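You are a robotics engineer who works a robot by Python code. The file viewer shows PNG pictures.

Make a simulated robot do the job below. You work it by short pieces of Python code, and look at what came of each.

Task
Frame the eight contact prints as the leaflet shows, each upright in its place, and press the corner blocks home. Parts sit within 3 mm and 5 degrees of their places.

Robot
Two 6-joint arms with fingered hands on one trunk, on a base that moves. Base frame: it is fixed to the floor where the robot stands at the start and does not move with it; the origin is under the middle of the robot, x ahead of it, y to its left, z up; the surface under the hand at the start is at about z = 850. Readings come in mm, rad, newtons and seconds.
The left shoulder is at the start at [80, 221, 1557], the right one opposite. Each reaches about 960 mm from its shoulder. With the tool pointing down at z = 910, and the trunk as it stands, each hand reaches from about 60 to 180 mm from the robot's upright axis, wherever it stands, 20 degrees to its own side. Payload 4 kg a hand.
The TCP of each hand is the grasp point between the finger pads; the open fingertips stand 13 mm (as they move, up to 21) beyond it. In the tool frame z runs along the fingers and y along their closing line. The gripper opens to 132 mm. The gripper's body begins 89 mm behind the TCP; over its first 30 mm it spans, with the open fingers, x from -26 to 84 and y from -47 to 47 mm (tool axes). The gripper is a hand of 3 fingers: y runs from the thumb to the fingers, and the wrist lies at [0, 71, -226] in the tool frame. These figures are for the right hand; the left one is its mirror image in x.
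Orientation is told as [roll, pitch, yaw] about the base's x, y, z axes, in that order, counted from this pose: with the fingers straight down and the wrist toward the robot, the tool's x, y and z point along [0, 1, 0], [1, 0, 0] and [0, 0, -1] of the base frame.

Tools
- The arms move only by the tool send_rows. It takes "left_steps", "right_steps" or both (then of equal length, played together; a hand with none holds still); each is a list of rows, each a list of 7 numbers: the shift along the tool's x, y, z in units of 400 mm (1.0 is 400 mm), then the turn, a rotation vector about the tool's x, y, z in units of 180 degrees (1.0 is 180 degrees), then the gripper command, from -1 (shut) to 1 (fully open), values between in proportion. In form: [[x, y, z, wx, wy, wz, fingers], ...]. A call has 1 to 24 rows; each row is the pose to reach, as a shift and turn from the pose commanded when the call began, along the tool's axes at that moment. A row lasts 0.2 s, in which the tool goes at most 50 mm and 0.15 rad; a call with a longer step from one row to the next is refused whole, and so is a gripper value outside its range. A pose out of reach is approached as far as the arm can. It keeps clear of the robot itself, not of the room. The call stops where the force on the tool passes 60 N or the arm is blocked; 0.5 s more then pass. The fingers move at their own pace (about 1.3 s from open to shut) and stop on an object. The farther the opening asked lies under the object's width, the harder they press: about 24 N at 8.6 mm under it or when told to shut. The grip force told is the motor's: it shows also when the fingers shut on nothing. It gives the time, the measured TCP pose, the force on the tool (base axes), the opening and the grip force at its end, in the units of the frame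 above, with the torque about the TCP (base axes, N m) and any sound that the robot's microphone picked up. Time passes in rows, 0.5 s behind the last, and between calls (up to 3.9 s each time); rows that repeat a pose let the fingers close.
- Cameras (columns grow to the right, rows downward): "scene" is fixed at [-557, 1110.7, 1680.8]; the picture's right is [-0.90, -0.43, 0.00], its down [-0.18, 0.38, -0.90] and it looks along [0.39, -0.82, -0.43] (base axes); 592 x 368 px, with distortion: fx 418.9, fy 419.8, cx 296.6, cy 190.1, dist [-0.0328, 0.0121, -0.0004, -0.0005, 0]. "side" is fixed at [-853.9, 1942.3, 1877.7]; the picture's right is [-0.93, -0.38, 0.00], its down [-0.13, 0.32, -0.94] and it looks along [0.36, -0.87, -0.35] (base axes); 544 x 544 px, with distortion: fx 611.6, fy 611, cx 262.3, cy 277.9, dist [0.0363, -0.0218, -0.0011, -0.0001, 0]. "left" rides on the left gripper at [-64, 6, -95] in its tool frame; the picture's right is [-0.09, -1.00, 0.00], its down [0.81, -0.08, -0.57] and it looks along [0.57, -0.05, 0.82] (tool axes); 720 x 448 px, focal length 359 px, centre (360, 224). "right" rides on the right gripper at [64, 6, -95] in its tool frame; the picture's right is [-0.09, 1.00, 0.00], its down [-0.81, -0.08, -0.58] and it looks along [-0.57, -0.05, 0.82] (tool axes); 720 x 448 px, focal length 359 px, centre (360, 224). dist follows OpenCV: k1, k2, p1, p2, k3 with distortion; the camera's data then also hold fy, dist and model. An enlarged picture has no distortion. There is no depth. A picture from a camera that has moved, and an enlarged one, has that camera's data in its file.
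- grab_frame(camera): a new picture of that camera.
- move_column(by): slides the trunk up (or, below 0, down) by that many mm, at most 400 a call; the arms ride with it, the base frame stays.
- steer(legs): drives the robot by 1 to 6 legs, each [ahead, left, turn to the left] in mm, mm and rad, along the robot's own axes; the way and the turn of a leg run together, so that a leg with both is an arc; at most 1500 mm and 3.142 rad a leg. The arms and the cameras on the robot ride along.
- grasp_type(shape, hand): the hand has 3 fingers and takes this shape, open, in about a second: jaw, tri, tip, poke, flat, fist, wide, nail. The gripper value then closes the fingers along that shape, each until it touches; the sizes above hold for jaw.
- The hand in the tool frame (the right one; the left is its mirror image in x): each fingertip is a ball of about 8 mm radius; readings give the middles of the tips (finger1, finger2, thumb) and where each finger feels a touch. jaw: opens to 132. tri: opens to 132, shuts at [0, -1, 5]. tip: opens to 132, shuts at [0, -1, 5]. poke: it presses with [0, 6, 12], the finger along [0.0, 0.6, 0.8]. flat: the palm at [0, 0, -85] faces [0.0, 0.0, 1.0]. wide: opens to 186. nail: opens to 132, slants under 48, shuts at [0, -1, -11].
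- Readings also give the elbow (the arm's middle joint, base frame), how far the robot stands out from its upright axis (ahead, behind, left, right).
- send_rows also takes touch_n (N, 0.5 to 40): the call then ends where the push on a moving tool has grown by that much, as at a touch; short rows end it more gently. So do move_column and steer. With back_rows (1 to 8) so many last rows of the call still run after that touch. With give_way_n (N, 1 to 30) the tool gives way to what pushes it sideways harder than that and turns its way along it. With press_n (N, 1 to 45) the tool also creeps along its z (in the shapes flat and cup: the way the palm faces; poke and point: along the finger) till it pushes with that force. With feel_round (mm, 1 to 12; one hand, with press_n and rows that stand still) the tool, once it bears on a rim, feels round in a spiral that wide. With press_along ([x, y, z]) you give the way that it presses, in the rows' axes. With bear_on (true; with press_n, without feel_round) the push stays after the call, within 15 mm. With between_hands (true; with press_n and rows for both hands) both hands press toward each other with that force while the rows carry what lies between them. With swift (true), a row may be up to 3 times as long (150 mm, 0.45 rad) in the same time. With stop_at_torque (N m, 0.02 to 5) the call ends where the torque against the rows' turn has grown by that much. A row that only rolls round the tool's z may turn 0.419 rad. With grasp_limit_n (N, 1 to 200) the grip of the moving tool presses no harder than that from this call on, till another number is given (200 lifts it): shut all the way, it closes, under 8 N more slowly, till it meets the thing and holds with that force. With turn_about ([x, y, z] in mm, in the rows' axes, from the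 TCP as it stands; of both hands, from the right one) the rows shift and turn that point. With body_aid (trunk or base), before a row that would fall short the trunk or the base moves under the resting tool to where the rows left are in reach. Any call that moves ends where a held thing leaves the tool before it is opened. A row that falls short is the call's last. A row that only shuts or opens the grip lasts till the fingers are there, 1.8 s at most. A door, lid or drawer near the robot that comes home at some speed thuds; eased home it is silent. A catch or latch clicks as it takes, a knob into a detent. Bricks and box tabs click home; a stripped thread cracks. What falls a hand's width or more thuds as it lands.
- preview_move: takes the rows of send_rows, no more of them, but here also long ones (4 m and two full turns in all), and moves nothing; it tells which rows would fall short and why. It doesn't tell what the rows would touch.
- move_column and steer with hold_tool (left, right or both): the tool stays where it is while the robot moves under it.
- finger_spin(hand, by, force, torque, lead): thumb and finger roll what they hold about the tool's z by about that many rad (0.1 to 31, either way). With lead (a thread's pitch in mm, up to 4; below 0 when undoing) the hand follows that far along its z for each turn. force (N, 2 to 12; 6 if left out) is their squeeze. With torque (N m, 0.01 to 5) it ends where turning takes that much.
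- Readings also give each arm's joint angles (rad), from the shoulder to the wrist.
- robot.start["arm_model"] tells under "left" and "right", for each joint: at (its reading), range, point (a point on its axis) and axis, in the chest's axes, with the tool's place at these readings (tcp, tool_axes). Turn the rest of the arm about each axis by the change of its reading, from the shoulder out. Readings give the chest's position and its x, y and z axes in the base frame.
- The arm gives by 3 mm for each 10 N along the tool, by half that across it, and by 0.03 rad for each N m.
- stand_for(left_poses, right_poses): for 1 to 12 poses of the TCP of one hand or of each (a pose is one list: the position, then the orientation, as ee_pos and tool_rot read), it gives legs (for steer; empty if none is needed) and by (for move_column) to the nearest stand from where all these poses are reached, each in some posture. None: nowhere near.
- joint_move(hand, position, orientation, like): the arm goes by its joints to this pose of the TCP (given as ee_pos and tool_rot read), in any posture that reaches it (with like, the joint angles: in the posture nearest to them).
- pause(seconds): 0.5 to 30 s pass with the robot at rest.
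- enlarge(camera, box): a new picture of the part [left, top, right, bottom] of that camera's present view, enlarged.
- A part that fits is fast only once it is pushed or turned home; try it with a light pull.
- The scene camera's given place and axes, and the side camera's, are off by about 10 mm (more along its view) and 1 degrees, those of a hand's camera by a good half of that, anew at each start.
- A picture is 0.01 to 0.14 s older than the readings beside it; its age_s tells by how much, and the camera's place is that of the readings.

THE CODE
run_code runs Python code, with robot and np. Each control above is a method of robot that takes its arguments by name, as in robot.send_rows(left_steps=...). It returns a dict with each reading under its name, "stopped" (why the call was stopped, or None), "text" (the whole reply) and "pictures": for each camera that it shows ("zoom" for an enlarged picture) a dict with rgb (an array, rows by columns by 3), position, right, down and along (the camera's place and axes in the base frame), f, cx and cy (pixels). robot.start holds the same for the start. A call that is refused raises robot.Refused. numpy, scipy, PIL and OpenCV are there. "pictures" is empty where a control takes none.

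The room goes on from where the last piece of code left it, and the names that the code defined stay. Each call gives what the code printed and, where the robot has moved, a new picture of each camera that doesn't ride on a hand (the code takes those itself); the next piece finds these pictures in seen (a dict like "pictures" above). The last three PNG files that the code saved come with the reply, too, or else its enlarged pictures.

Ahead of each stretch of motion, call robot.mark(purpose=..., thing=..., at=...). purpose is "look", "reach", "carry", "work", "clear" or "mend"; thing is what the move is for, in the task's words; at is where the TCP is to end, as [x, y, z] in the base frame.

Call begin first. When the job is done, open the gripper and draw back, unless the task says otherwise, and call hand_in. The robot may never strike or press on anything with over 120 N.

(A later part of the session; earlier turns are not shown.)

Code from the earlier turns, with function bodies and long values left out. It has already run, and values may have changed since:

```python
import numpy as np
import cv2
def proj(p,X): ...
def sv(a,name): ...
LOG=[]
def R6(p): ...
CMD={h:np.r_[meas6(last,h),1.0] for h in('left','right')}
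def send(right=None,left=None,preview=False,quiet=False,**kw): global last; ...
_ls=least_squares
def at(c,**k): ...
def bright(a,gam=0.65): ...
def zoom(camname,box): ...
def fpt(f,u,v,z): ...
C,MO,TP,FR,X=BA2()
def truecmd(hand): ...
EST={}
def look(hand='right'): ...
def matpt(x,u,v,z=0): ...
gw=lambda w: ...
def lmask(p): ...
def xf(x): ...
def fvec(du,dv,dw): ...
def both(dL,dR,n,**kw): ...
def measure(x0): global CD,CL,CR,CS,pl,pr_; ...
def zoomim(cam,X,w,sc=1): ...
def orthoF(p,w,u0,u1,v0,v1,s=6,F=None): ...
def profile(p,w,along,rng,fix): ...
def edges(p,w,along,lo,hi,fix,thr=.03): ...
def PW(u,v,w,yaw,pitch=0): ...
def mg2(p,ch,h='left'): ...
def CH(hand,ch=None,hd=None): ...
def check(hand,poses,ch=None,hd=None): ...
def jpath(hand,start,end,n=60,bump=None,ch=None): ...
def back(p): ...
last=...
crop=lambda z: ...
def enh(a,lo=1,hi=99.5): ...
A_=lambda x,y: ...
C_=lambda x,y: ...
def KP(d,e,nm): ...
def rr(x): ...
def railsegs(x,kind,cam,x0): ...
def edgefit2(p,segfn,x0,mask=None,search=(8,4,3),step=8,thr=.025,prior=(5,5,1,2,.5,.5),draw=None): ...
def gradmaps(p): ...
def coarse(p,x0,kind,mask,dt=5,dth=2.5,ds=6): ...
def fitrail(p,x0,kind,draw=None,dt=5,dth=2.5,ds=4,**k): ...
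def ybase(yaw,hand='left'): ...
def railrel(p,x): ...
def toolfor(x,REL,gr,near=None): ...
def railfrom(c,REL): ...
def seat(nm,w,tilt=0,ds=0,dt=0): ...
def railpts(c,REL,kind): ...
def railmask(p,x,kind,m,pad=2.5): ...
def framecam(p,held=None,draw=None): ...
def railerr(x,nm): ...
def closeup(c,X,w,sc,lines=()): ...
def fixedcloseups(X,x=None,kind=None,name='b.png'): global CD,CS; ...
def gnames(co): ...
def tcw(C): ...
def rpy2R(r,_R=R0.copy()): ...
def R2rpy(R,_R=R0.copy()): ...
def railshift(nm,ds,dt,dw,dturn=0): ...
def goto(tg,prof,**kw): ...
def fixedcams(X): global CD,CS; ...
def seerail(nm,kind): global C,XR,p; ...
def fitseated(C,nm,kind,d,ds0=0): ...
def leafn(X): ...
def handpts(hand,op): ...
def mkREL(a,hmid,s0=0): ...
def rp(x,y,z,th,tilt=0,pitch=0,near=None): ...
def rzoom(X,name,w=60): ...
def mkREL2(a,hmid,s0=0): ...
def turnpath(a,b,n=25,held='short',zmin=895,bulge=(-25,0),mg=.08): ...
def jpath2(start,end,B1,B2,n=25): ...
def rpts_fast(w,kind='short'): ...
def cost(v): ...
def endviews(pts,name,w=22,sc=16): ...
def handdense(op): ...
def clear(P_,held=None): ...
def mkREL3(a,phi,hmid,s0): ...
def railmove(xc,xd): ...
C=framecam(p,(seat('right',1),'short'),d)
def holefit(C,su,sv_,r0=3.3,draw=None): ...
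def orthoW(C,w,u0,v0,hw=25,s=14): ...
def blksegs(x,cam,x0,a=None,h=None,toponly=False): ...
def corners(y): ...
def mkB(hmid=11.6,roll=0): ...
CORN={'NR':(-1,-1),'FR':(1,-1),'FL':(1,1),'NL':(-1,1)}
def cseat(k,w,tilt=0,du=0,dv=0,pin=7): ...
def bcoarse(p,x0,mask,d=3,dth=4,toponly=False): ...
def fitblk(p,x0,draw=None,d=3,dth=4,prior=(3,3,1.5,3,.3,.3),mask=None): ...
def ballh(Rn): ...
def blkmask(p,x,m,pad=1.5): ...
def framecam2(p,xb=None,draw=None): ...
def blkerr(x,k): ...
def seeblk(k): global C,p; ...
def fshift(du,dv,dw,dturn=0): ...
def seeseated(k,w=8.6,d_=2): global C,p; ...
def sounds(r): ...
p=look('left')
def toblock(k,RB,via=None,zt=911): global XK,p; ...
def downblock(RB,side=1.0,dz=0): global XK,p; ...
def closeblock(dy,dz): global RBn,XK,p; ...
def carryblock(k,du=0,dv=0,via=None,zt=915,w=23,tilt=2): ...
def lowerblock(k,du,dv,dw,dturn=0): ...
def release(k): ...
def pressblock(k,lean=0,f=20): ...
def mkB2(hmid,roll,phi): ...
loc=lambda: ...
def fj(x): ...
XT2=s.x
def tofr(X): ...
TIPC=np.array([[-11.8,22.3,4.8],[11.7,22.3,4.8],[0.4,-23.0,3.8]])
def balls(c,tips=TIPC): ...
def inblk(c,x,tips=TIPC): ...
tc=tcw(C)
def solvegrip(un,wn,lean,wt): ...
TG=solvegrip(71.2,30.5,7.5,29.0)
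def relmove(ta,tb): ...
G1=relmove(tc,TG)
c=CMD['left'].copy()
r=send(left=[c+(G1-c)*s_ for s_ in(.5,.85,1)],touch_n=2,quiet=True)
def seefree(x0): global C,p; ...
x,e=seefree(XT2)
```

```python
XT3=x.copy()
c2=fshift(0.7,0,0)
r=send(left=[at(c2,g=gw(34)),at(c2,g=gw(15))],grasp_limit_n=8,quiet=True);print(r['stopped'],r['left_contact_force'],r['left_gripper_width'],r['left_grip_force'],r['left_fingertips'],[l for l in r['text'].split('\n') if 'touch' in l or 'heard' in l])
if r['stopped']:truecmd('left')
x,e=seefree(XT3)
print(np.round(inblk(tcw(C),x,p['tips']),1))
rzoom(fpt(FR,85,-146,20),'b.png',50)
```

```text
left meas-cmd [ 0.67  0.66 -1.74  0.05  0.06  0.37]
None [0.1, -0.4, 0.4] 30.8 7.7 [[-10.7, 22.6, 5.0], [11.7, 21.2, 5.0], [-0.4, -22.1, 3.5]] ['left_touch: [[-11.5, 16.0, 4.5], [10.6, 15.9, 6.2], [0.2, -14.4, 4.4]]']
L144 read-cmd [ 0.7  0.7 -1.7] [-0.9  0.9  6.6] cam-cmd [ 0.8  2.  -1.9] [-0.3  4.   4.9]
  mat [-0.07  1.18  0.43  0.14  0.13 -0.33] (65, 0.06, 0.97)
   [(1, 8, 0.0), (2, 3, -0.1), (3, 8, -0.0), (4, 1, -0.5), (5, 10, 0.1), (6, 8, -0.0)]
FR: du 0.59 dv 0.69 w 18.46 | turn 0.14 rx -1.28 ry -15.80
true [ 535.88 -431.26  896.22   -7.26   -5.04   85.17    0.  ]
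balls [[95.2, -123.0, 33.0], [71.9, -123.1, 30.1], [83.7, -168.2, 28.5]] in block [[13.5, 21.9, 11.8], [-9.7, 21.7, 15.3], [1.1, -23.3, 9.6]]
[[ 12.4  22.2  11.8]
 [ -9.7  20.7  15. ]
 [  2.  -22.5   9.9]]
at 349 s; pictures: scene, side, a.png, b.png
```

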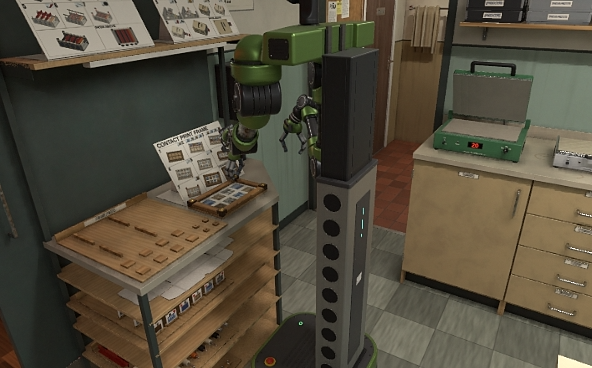

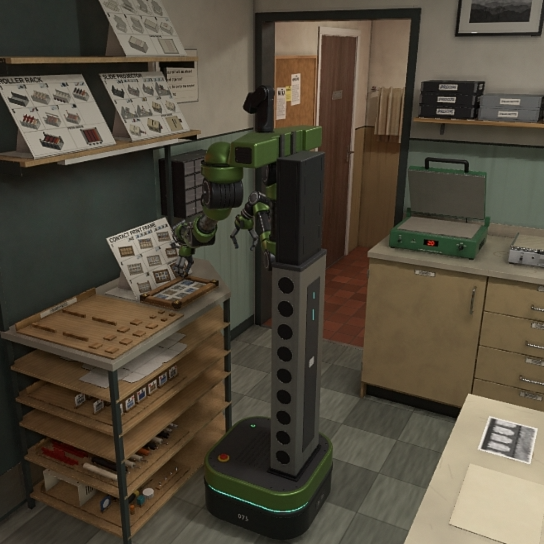

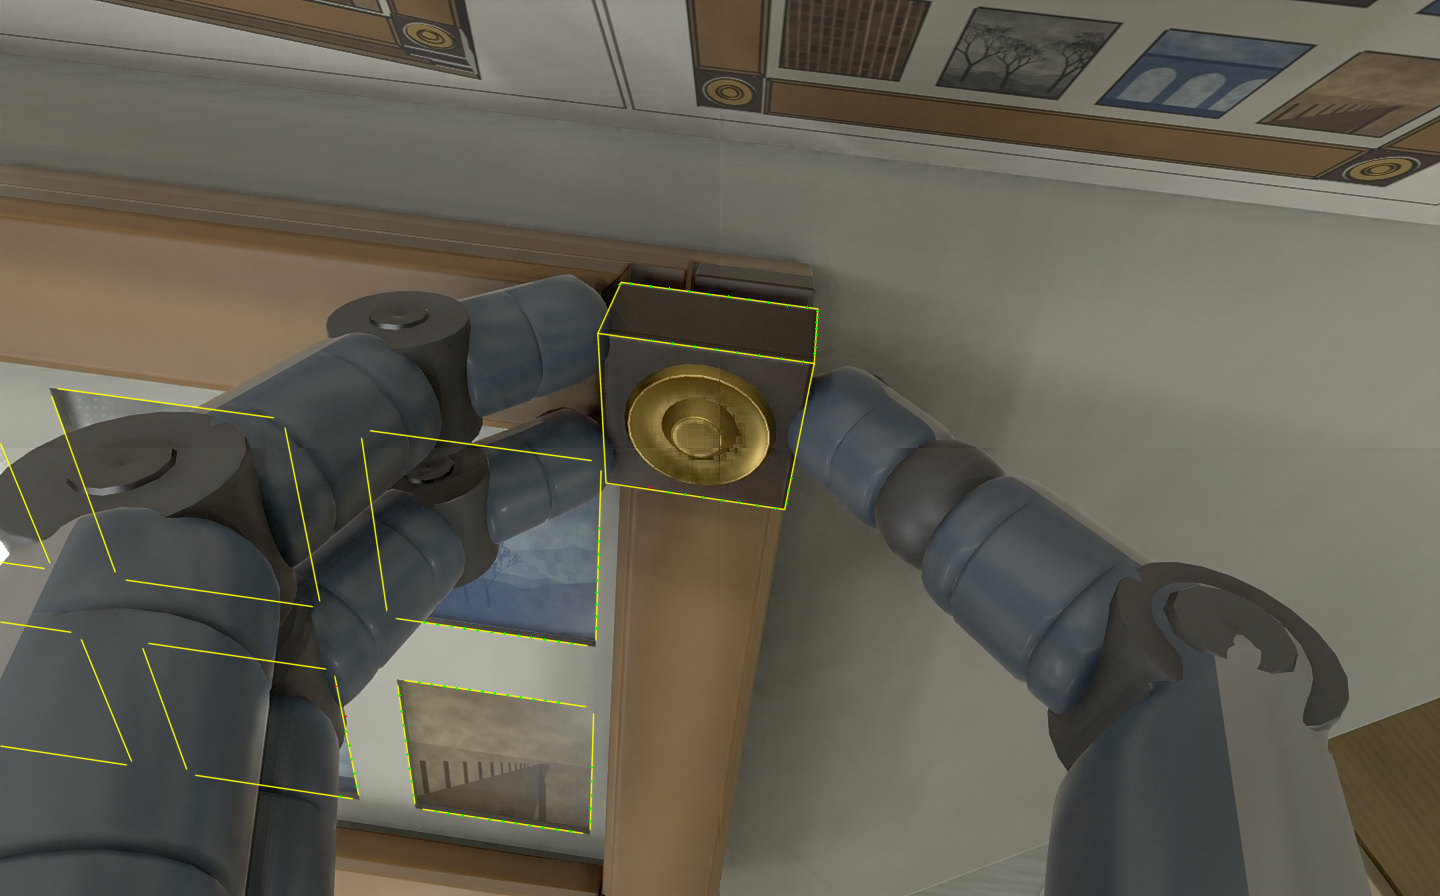

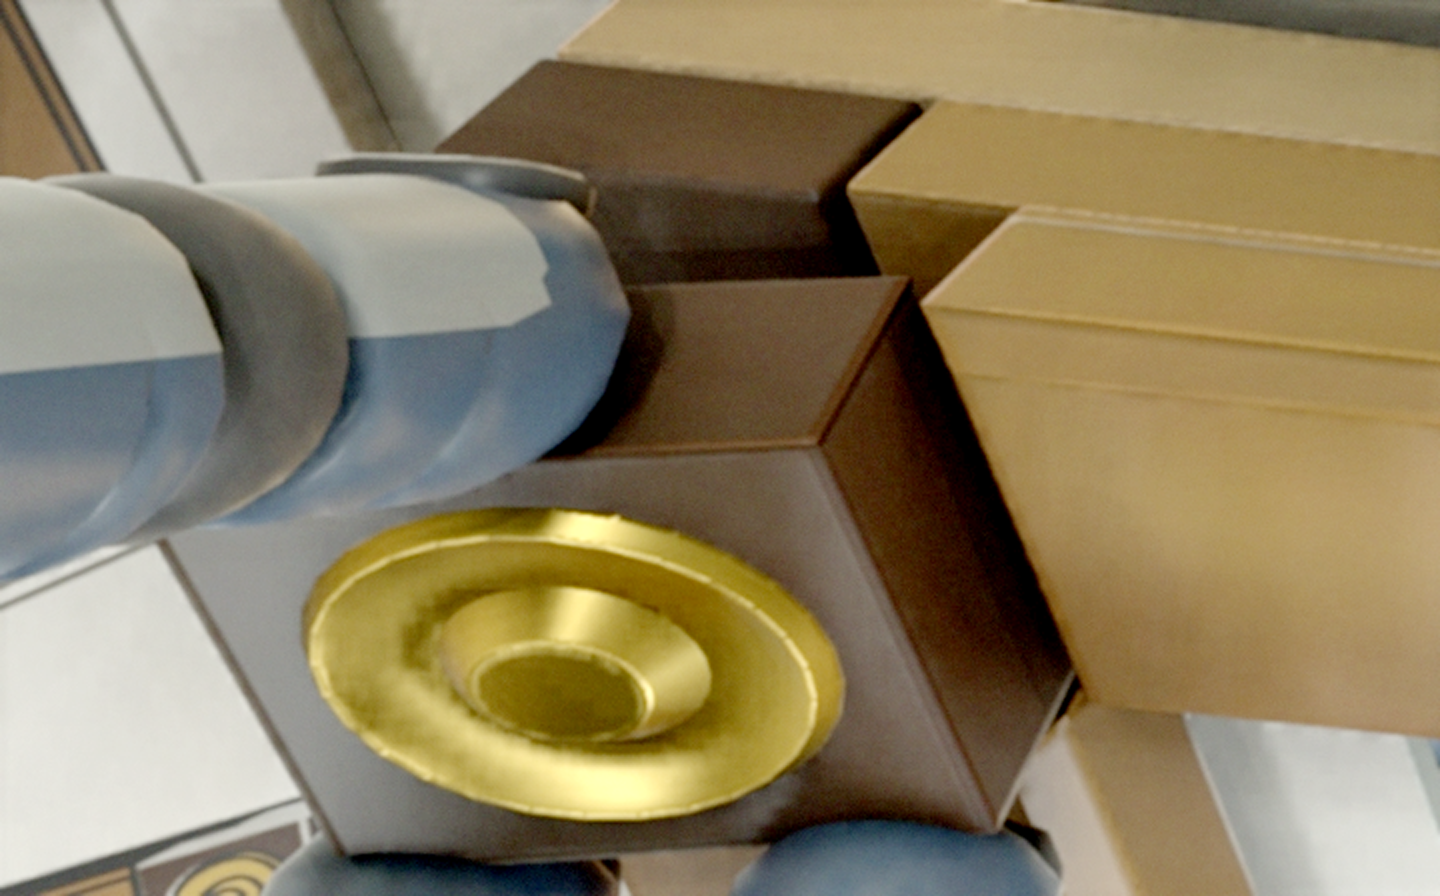

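```python
XH=x.copy();RBn=railrel(p,railfrom(EST['left'],(C['Rtt'].T@xf(XH)[0],C['Rtt'].T@(XH[:3]-C['Tt'])))) if False else (C['Rtt'].T@xf(XH)[0],C['Rtt'].T@(XH[:3]-C['Tt']))
xd=np.array([*fpt(FR,84.75-0.8,-145.8-0.2,19.3),FR['th'],0,-7.1])
G2=railmove(XH,xd);c=CMD['left'].copy();print(np.round(c,2),np.round(G2,2),clear([G2]))
up=at(c,z=c[2]+1.0)
rows=[up+(G2-up)*s_ for s_ in(.12,.42,.72,.92,1)]
send(left=rows,preview=True)
r=send(left=rows,quiet=True);print(r['stopped'],r['left_contact_force'],r['left_gripper_width'],r['left_grip_force'],[l for l in r['text'].split('\n') if 'touch' in l or 'heard' in l])
if r['stopped']:truecmd('left')
x,e=seefree(xd)
rzoom(fpt(FR,85,-146,20),'b.png',50)
```

```text
[ 535.33 -431.16  898.44   -7.73   -5.21   85.05   -0.84] [ 536.58 -432.58  899.45    1.01   -6.52   84.27   -0.84] [(19, 883)]
every row is in reach
left fingertips at the last pose, as now bent (base frame): [[551.0, -412.0, 896.0], [527.0, -409.0, 896.0], [534.0, -454.0, 893.0]]
left meas-cmd [-0.78  1.98 -0.35 -2.21  0.33  0.41]
None [-0.5, -0.2, -0.1] 29.9 8.6 ['left_touch: [[-11.6, 16.0, 3.7], [11.2, 16.4, 5.7], [0.3, -14.8, 4.0]]']
L145 read-cmd [-0.8  2.  -0.4] [ -9.5 -37.7   2.8] cam-cmd [-1.8  3.2 -0.1] [ -7.  -35.2   3.6]
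  mat [-0.33  0.7   1.43  0.07  0.23 -0.02] (53, 0.08, 1.0)
   [(0, 2, 0.8), (1, 3, -0.1), (2, 1, 0.2), (3, 2, -0.1), (4, 4, -0.8), (5, 4, 0.5), (6, 2, 0.1)]
FR: du 1.04 dv -0.56 w 19.57 | turn 7.06 rx 9.10 ry -0.27
true [ 535.57 -430.91  898.37   -0.89   -6.05   84.59    0.  ]
balls [[94.7, -122.6, 34.2], [71.2, -122.7, 33.9], [82.7, -167.8, 30.3]] in block [[11.8, 24.5, 10.9], [-11.5, 27.2, 10.2], [-5.6, -18.9, 13.9]]
at 351 s; pictures: scene, side, a.png, b.png
```

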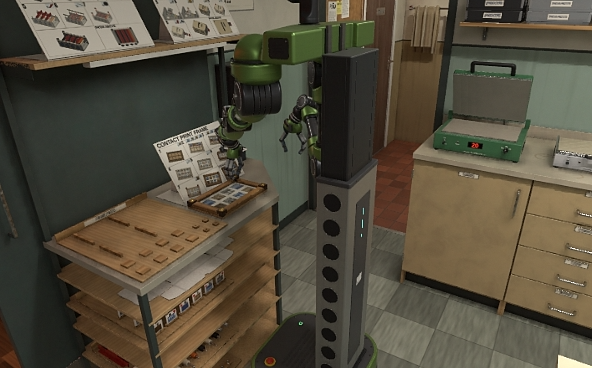

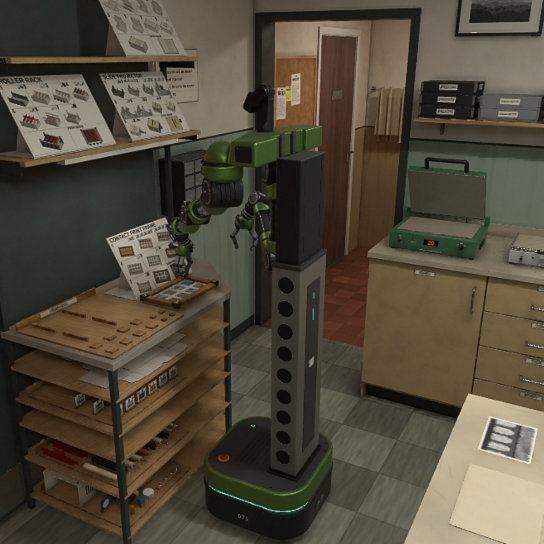

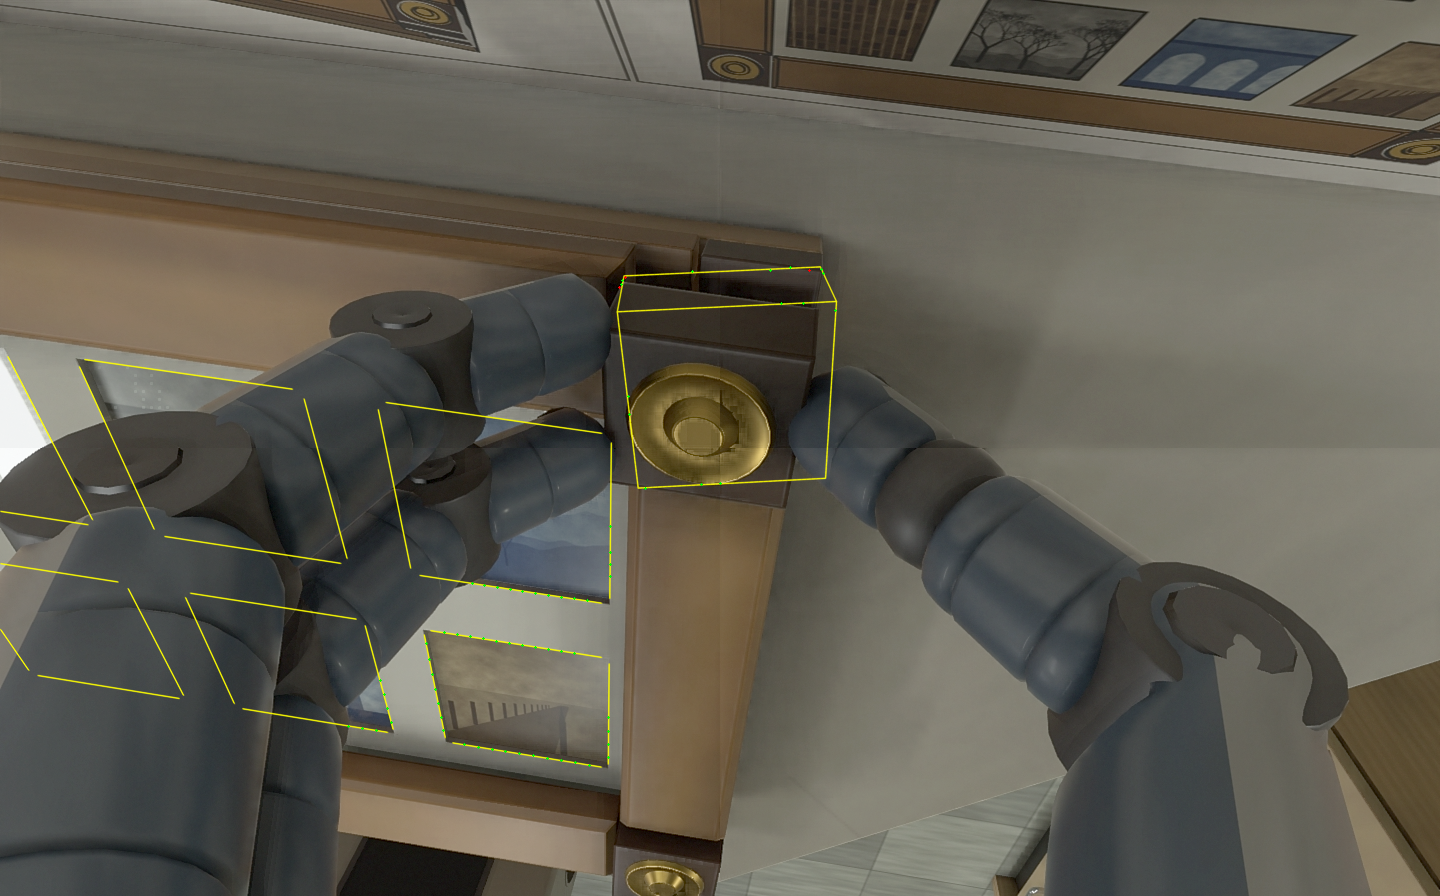

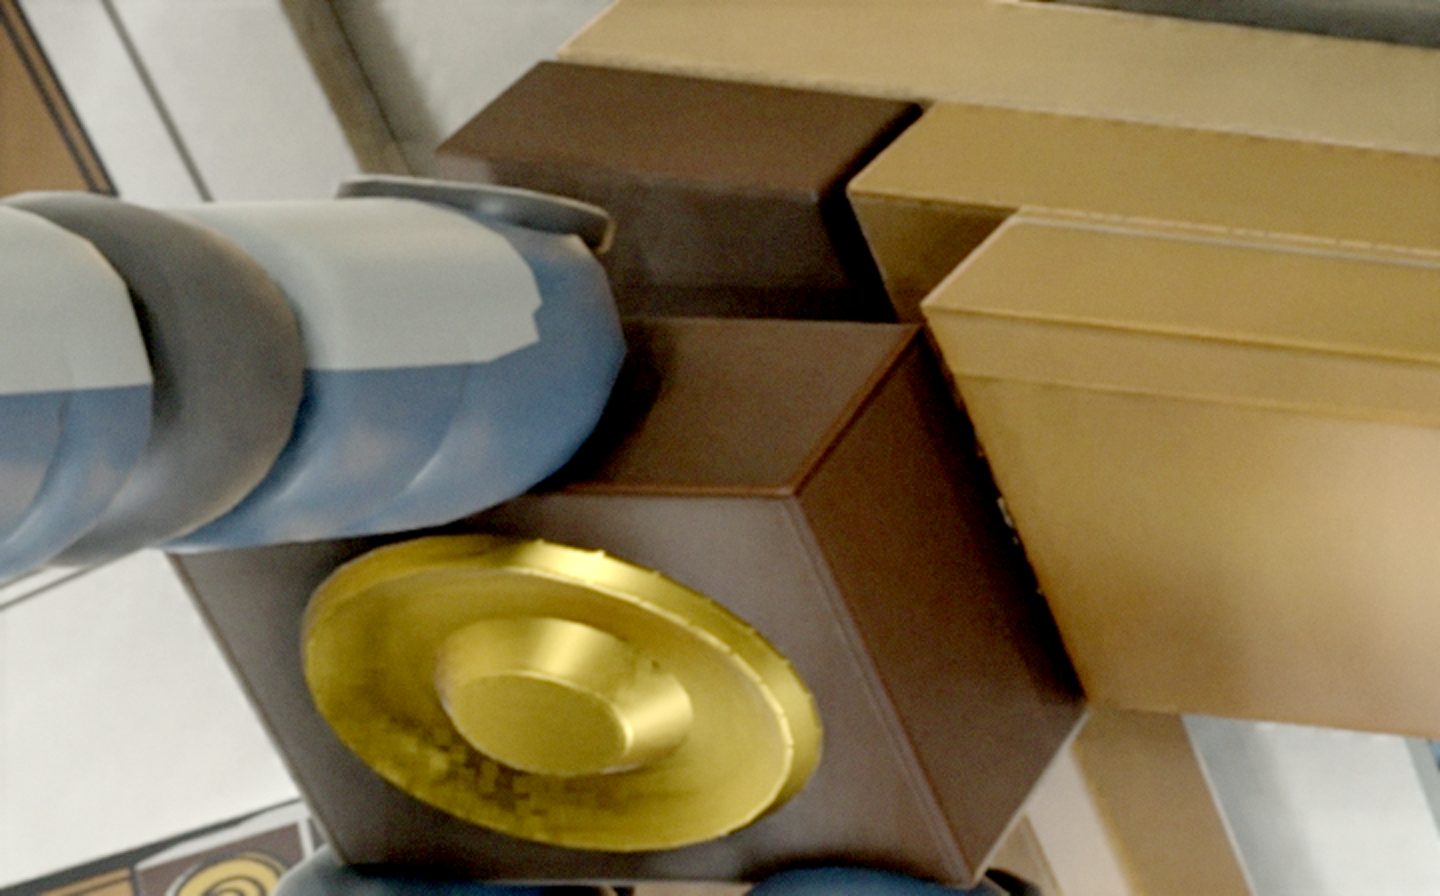

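```python
def seeheld(new=True):
    global p,C,RBn
    if new:p=look('left')
    d=bright(np.asarray(p['rgb'])).copy()
    C=framecam2(p,railfrom(EST['left'],RBn),d);x0=railfrom(tcw(C),RBn);m=lmask(C)
    print('rigid:',end=' ');blkerr(x0,'FR')
    x,info=edgefit2(C,lambda y:blksegs(y,C,x0),x0,m,search=(6,4,2.5),prior=(2,2,2,3,3,3),draw=d);print('  ',info);sv(d,'a.png');e=blkerr(x,'FR')
    tc=tcw(C);print('true',np.round(tc,2));print('balls',np.round(balls(tc),1).tolist(),'in block',np.round(inblk(tc,x),1).tolist())
    print('pin tip',np.round(tofr(matpt(x,0,0,-8.5))-[84.75,-145.8,0],2),'near bottom edge',np.round(tofr(np.array([matpt(x,-15.35,s_*15.35,0) for s_ in(1,-1)])),1).tolist())
    return x,e
x,e=seeheld(False)
print(last['text'])
```

```text
mat [-0.33  0.7   1.43  0.07  0.23 -0.02] (53, 0.08, 1.0)
rigid: FR: du -1.52 dv 1.28 w 20.50 | turn -0.04 rx -0.31 ry -9.45
   [(1, 8, 0.0), (2, 3, -0.1), (3, 8, 0.0), (4, 1, -0.1), (5, 10, 0.0), (6, 8, -0.0)]
FR: du -1.51 dv 1.08 w 20.27 | turn 0.00 rx -0.61 ry -9.18
true [ 535.57 -430.91  898.37   -0.89   -6.05   84.59    0.  ]
balls [[94.7, -122.6, 34.2], [71.2, -122.7, 33.9], [82.7, -167.8, 30.3]] in block [[13.5, 22.0, 12.2], [-9.7, 21.9, 15.6], [1.1, -23.2, 9.7]]
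pin tip [[-0.15  0.99 11.88]] near bottom edge [[68.1, -129.4, 17.7], [68.1, -160.1, 18.0]]
time: 350.6
left_ee_pos: [535.8, -430.6, 899.1]
left_tool_rot: [-0.021, -0.108, 1.478]
left_contact_force: [-0.5, -0.2, -0.1]
left_wrist_torque: [0.01, 0.01, 0.04]
left_gripper_width: 29.9
left_grip_force: 8.6
left_shape: wide
left_fingertips: [[-10.7, 22.6, 5.0], [11.7, 21.2, 5.0], [-0.4, -22.1, 3.5]]
left_touch: [[-11.6, 16.0, 3.7], [11.2, 16.4, 5.7], [0.3, -14.8, 4.0]]
left_joint angles: [-0.709, 1.04, 0.0, 0.222, 0.552, -0.922, 1.991]
left_elbow: [312.1, -161.6, 1273.8]
left hand out of reach, approached as far as the arm can: row 5 (row 5: the arm is stretched; short by 3.0 mm and 0.035 rad)
right_ee_pos: [288.1, -577.1, 1015.7]
right_tool_rot: [-0.003, -0.004, -2.999]
right_contact_force: [0.0, -0.1, -1.1]
right_wrist_torque: [-0.01, 0.0, -0.01]
right_gripper_width: 58.0
right_grip_force: 0.1
right_shape: jaw
right_fingertips: [[12.2, 37.1, 4.9], [-11.9, 36.7, 5.1], [0.0, -37.7, 3.6]]
right_joint angles: [0.824, -0.089, 0.0, 2.353, 0.609, -1.815, 2.388]
right_elbow: [37.5, -360.6, 1052.7]
left joints allow a turn about the tool's z of: [0.0, -0.698]
trunk travel left (down, up): [-681.0, 159.0]
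robot x, y, heading: [-28.8, -133.8, -0.074]
stands out: [671.0, 290.0, 319.0, 512.0]
chest position: [-22.9, -134.1, 1429.8]
chest axes: [[0.997, -0.077, -0.0023], [0.077, 0.997, 0.0017], [0.0021, -0.0019, 1.0]]
at 351 s; pictures: a.png
```

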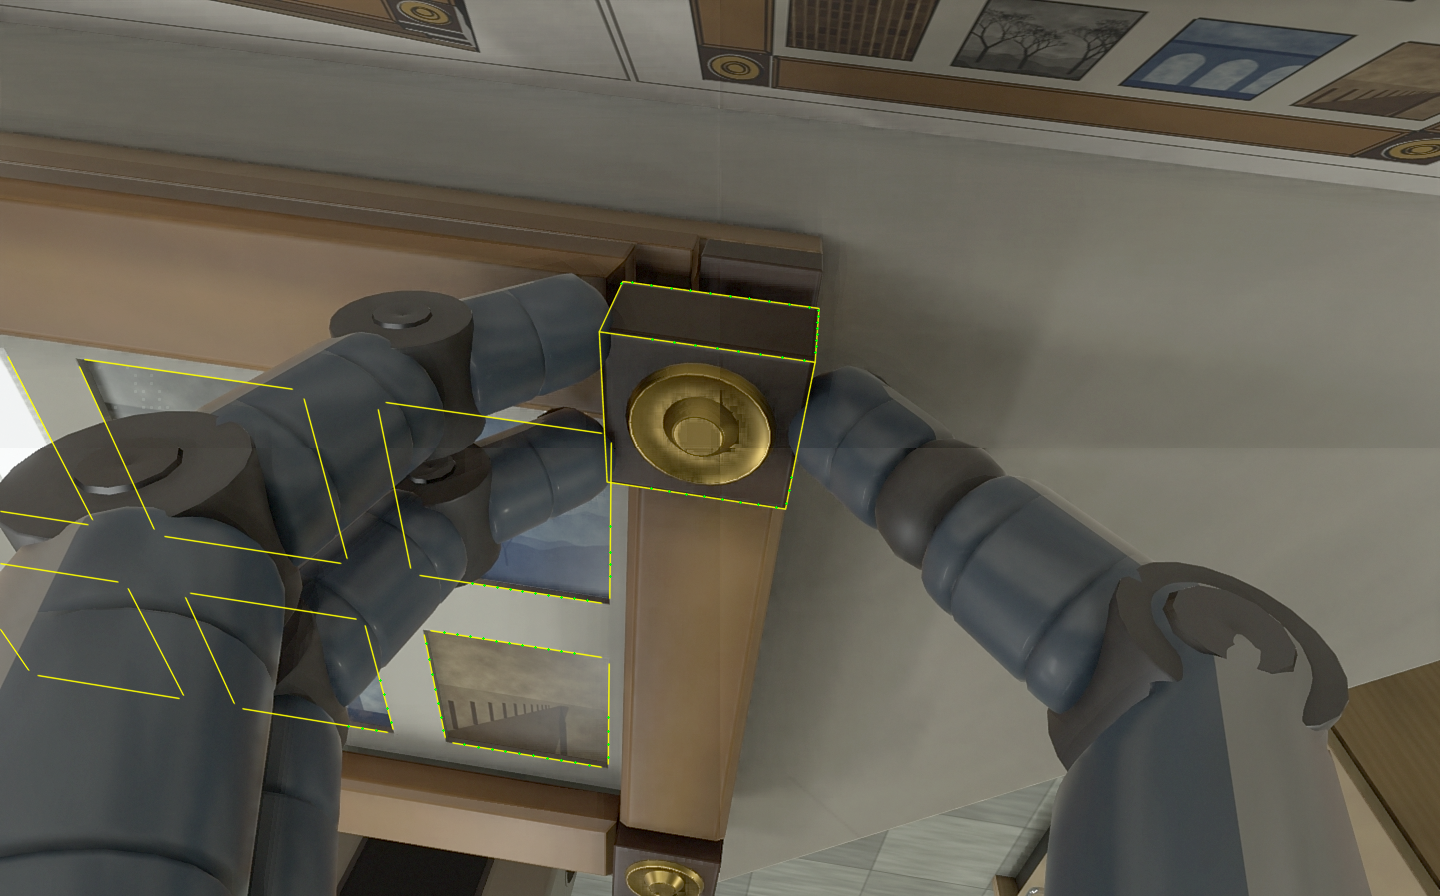

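```python
RBn=(C['Rtt'].T@xf(x)[0],C['Rtt'].T@(x[:3]-C['Tt']))
c=CMD['left'].copy();t1=fshift(0.3,0,7)
r=send(left=[c+(t1-c)*.6,t1],quiet=True);print(r['stopped'],r['left_contact_force'],r['left_gripper_width'],r['left_grip_force'],sounds(r))
if r['stopped'] is None:
    r=robot.move_column(by=-45,hold_tool='left');last=r;LOG.append(r)
    print(r['stopped'],r['left_ee_pos'],np.round(np.degrees(r['left_tool_rot']),2),r['left_contact_force'],r['left_gripper_width'],r['left_grip_force'],r['right_ee_pos'],sounds(r))
    print([l for l in r['text'].split('\n') if 'chest pos' in l or 'joint angles' in l])
    CMD['right'][2]-=45
    truecmd('left')
    x,e=seeheld()
    rzoom(fpt(FR,85,-146,20),'b.png',50)
```

```text
left meas-cmd [-1.28  1.41 -0.25 -2.21  0.33  0.41]
None [0.2, 0.3, 0.0] 29.9 7.8 []
None [535.4, -431.6, 906.2] [-1.2  -6.19 84.68] [0.2, -0.3, -0.5] 29.9 7.7 [287.7, -578.2, 970.6] []
['left_joint angles: [-0.709, 0.883, 0.0, 0.689, 0.466, -1.194, 2.164]', 'right_joint angles: [0.826, -0.091, 0.0, 2.353, 0.609, -1.813, 2.386]', 'chest position: [-23.4, -133.8, 1385.3]']
truecmd [ 535.11 -430.52  906.45   -1.19   -6.3    84.58] was [ 536.88 -432.61  906.45    1.01   -6.52   84.27] rms 0.28
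L146 read-cmd [ 0.3 -1.1 -0.2] [-1.9  0.   1.8] cam-cmd [-1.3  1.9 -0.4] [-1.7 -1.1  2.3]
  mat [-0.24  0.06  0.09  0.08  0.18 -0.3 ] (48, 0.07, 1.0)
rigid: FR: du -2.27 dv 1.72 w 27.97 | turn -0.01 rx -0.63 ry -9.21
   [(1, 8, -0.1), (2, 3, 2.1), (3, 8, 0.0), (4, 2, 0.3), (5, 10, -0.1), (6, 8, -0.0)]
FR: du -2.26 dv 1.85 w 27.90 | turn -0.51 rx -0.26 ry -9.26
true [ 534.87 -430.19  906.07   -0.93   -6.03   84.57    0.  ]
balls [[93.9, -122.0, 41.9], [70.4, -122.1, 41.6], [82.0, -167.2, 38.0]] in block [[13.4, 22.0, 12.1], [-9.9, 21.7, 15.5], [1.3, -23.3, 9.9]]
pin tip [[-0.89  1.8  19.51]] near bottom edge [[67.5, -128.5, 25.4], [67.2, -159.2, 25.5]]
at 353 s; pictures: scene, side, a.png, b.png
```

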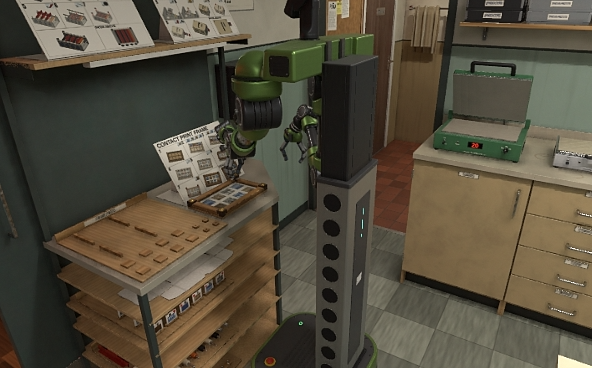

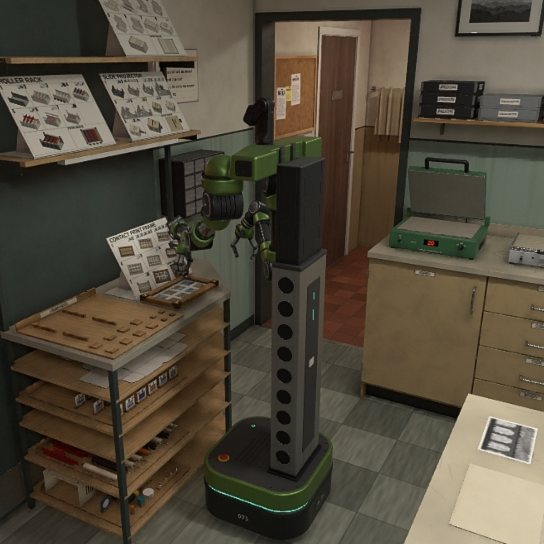

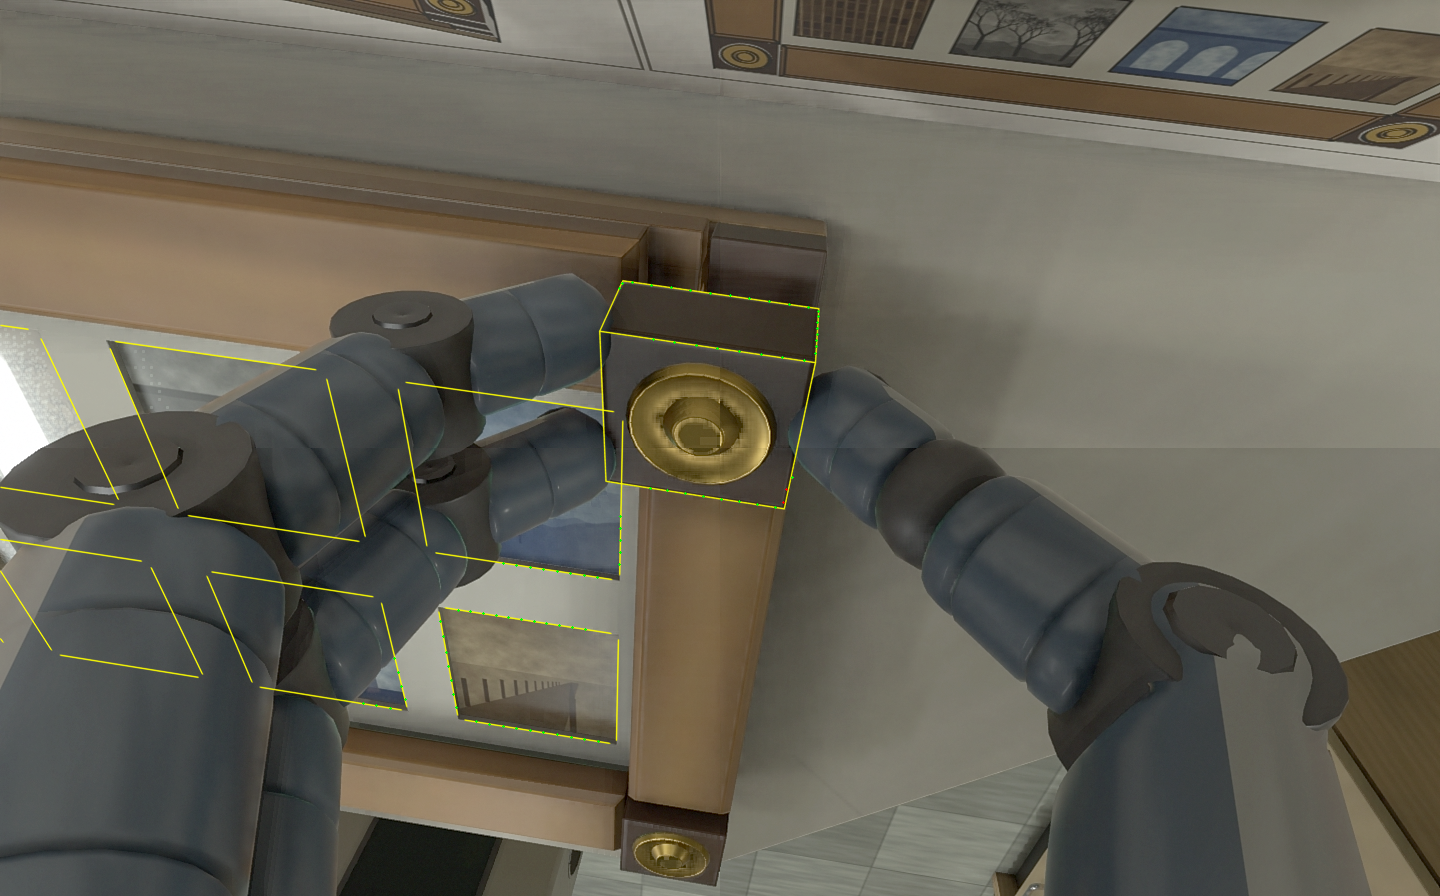

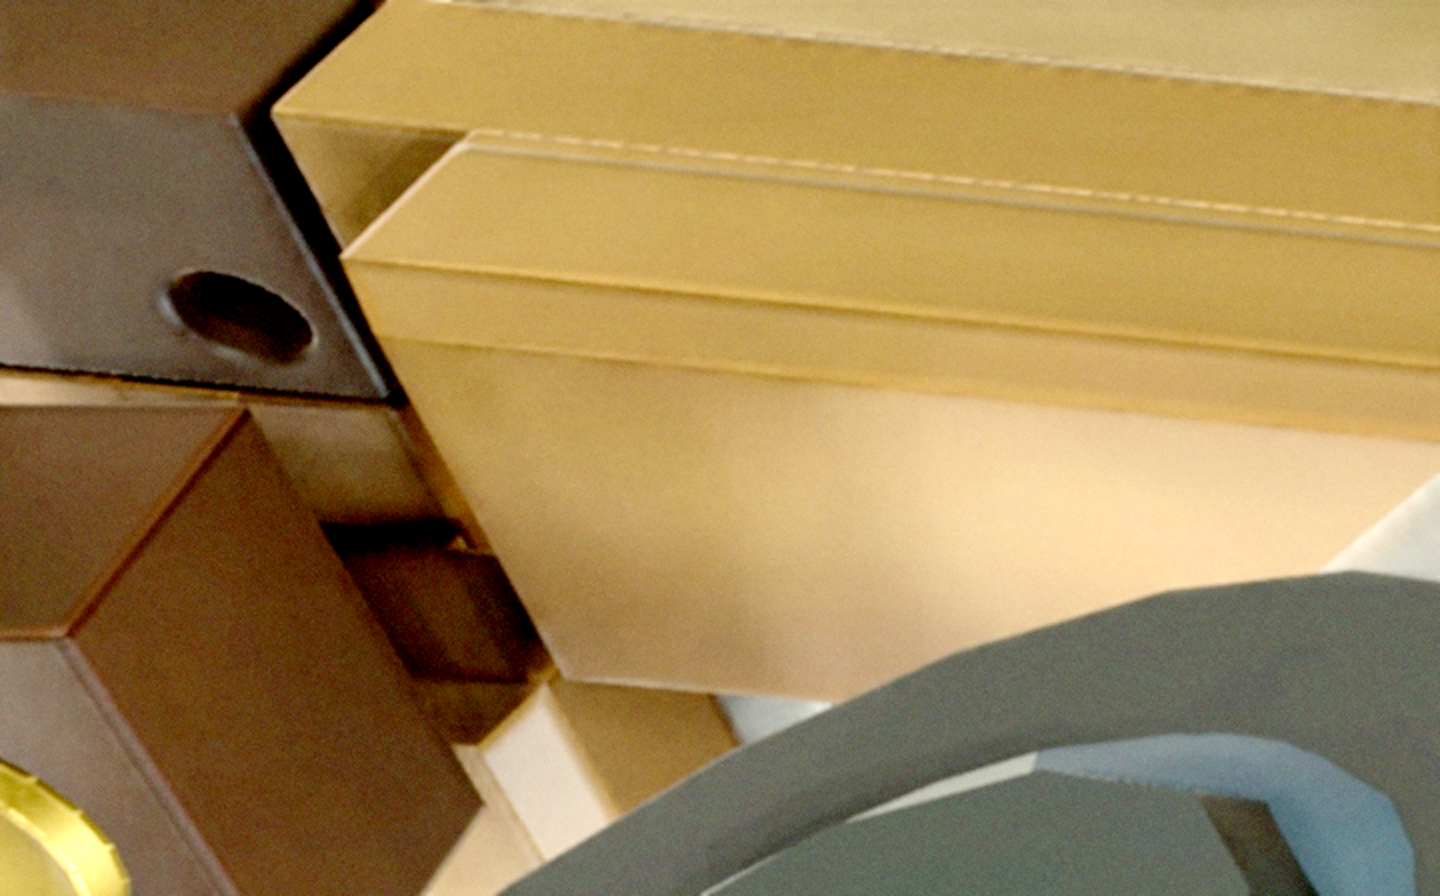

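```python
xh=railfrom(tcw(C),RBn)
tau=4.9
xd=np.array([*fpt(FR,84.75-8.5*np.sin(np.radians(tau)),-145.8,21.0),FR['th'],0,-tau])
G3=railmove(xh,xd);c=CMD['left'].copy();print(np.round(c,2),np.round(G3,2),clear([G3,at(G3,z=G3[2]-4.5)]))
mid=at(G3,z=G3[2]+4.5)
rows=[c+(mid-c)*.4,c+(mid-c)*.85,at(G3,z=G3[2]+2.2),at(G3,z=G3[2]+.6),G3]
send(left=rows+[at(G3,z=G3[2]-4.5)],preview=True)
r=send(left=rows,touch_n=2.5,quiet=True);print(r['stopped'],r['left_contact_force'],r['left_gripper_width'],r['left_grip_force'],sounds(r))
if r['stopped']:truecmd('left')
x,e=seeheld()
z=zoom('right',[0,60,130,60+81]) if False else None
pr=robot.grab_frame(camera='right')['pictures']['right'];print(proj(pr,fpt(FR,85,-146,20)))
sv(cv2.resize(enh(np.asarray(pr['rgb']))[::-1,::-1].copy(),None,fx=2,fy=2,interpolation=cv2.INTER_CUBIC),'c.png')
rzoom(fpt(FR,85,-146,20),'b.png',50)
```

```text
[ 535.11 -430.52  906.45   -1.19   -6.3    84.58   -0.84] [ 537.7  -432.68  899.42    3.15   -6.93   84.17   -0.84] [(14, 882), (11, 878)]
every row is in reach
left fingertips at the last pose, as now bent (base frame): [[552.0, -411.0, 892.0], [528.0, -409.0, 893.0], [535.0, -454.0, 889.0]]
left meas-cmd [ 1.4  -0.92  0.58 -0.17 -0.17  0.  ]
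None [0.4, -0.9, -0.5] 28.7 7.6 []
L147 read-cmd [ 1.4 -0.9  0.6] [ 2.7 -3.2 -0.3] cam-cmd [ 0.4  1.1 -0. ] [ 1.7 -0.7  1.4]
  mat [ 0.24  0.79  0.73  0.06  0.17 -0.26] (47, 0.07, 0.98)
rigid: FR: du 0.22 dv -0.88 w 20.91 | turn -0.10 rx 0.22 ry -4.99
   [(1, 8, -0.1), (2, 2, -0.4), (3, 8, -0.0), (4, 2, -0.0), (5, 10, -0.1), (6, 8, -0.1)]
FR: du 0.30 dv -1.07 w 20.59 | turn -0.22 rx 1.63 ry -5.02
true [ 538.25 -433.38  898.98    3.32   -6.89   84.11    0.  ]
balls [[97.4, -124.8, 34.3], [74.0, -124.9, 35.7], [85.2, -169.9, 30.6]] in block [[13.4, 22.5, 12.0], [-9.8, 22.4, 15.4], [1.1, -22.7, 10.6]]
pin tip [[ 1.05 -0.83 12.12]] near bottom edge [[69.8, -131.5, 19.7], [69.7, -162.2, 18.8]]
[[  8.10373939 303.37263624]]
at 354 s; pictures: scene, side, a.png, c.png, b.png
```

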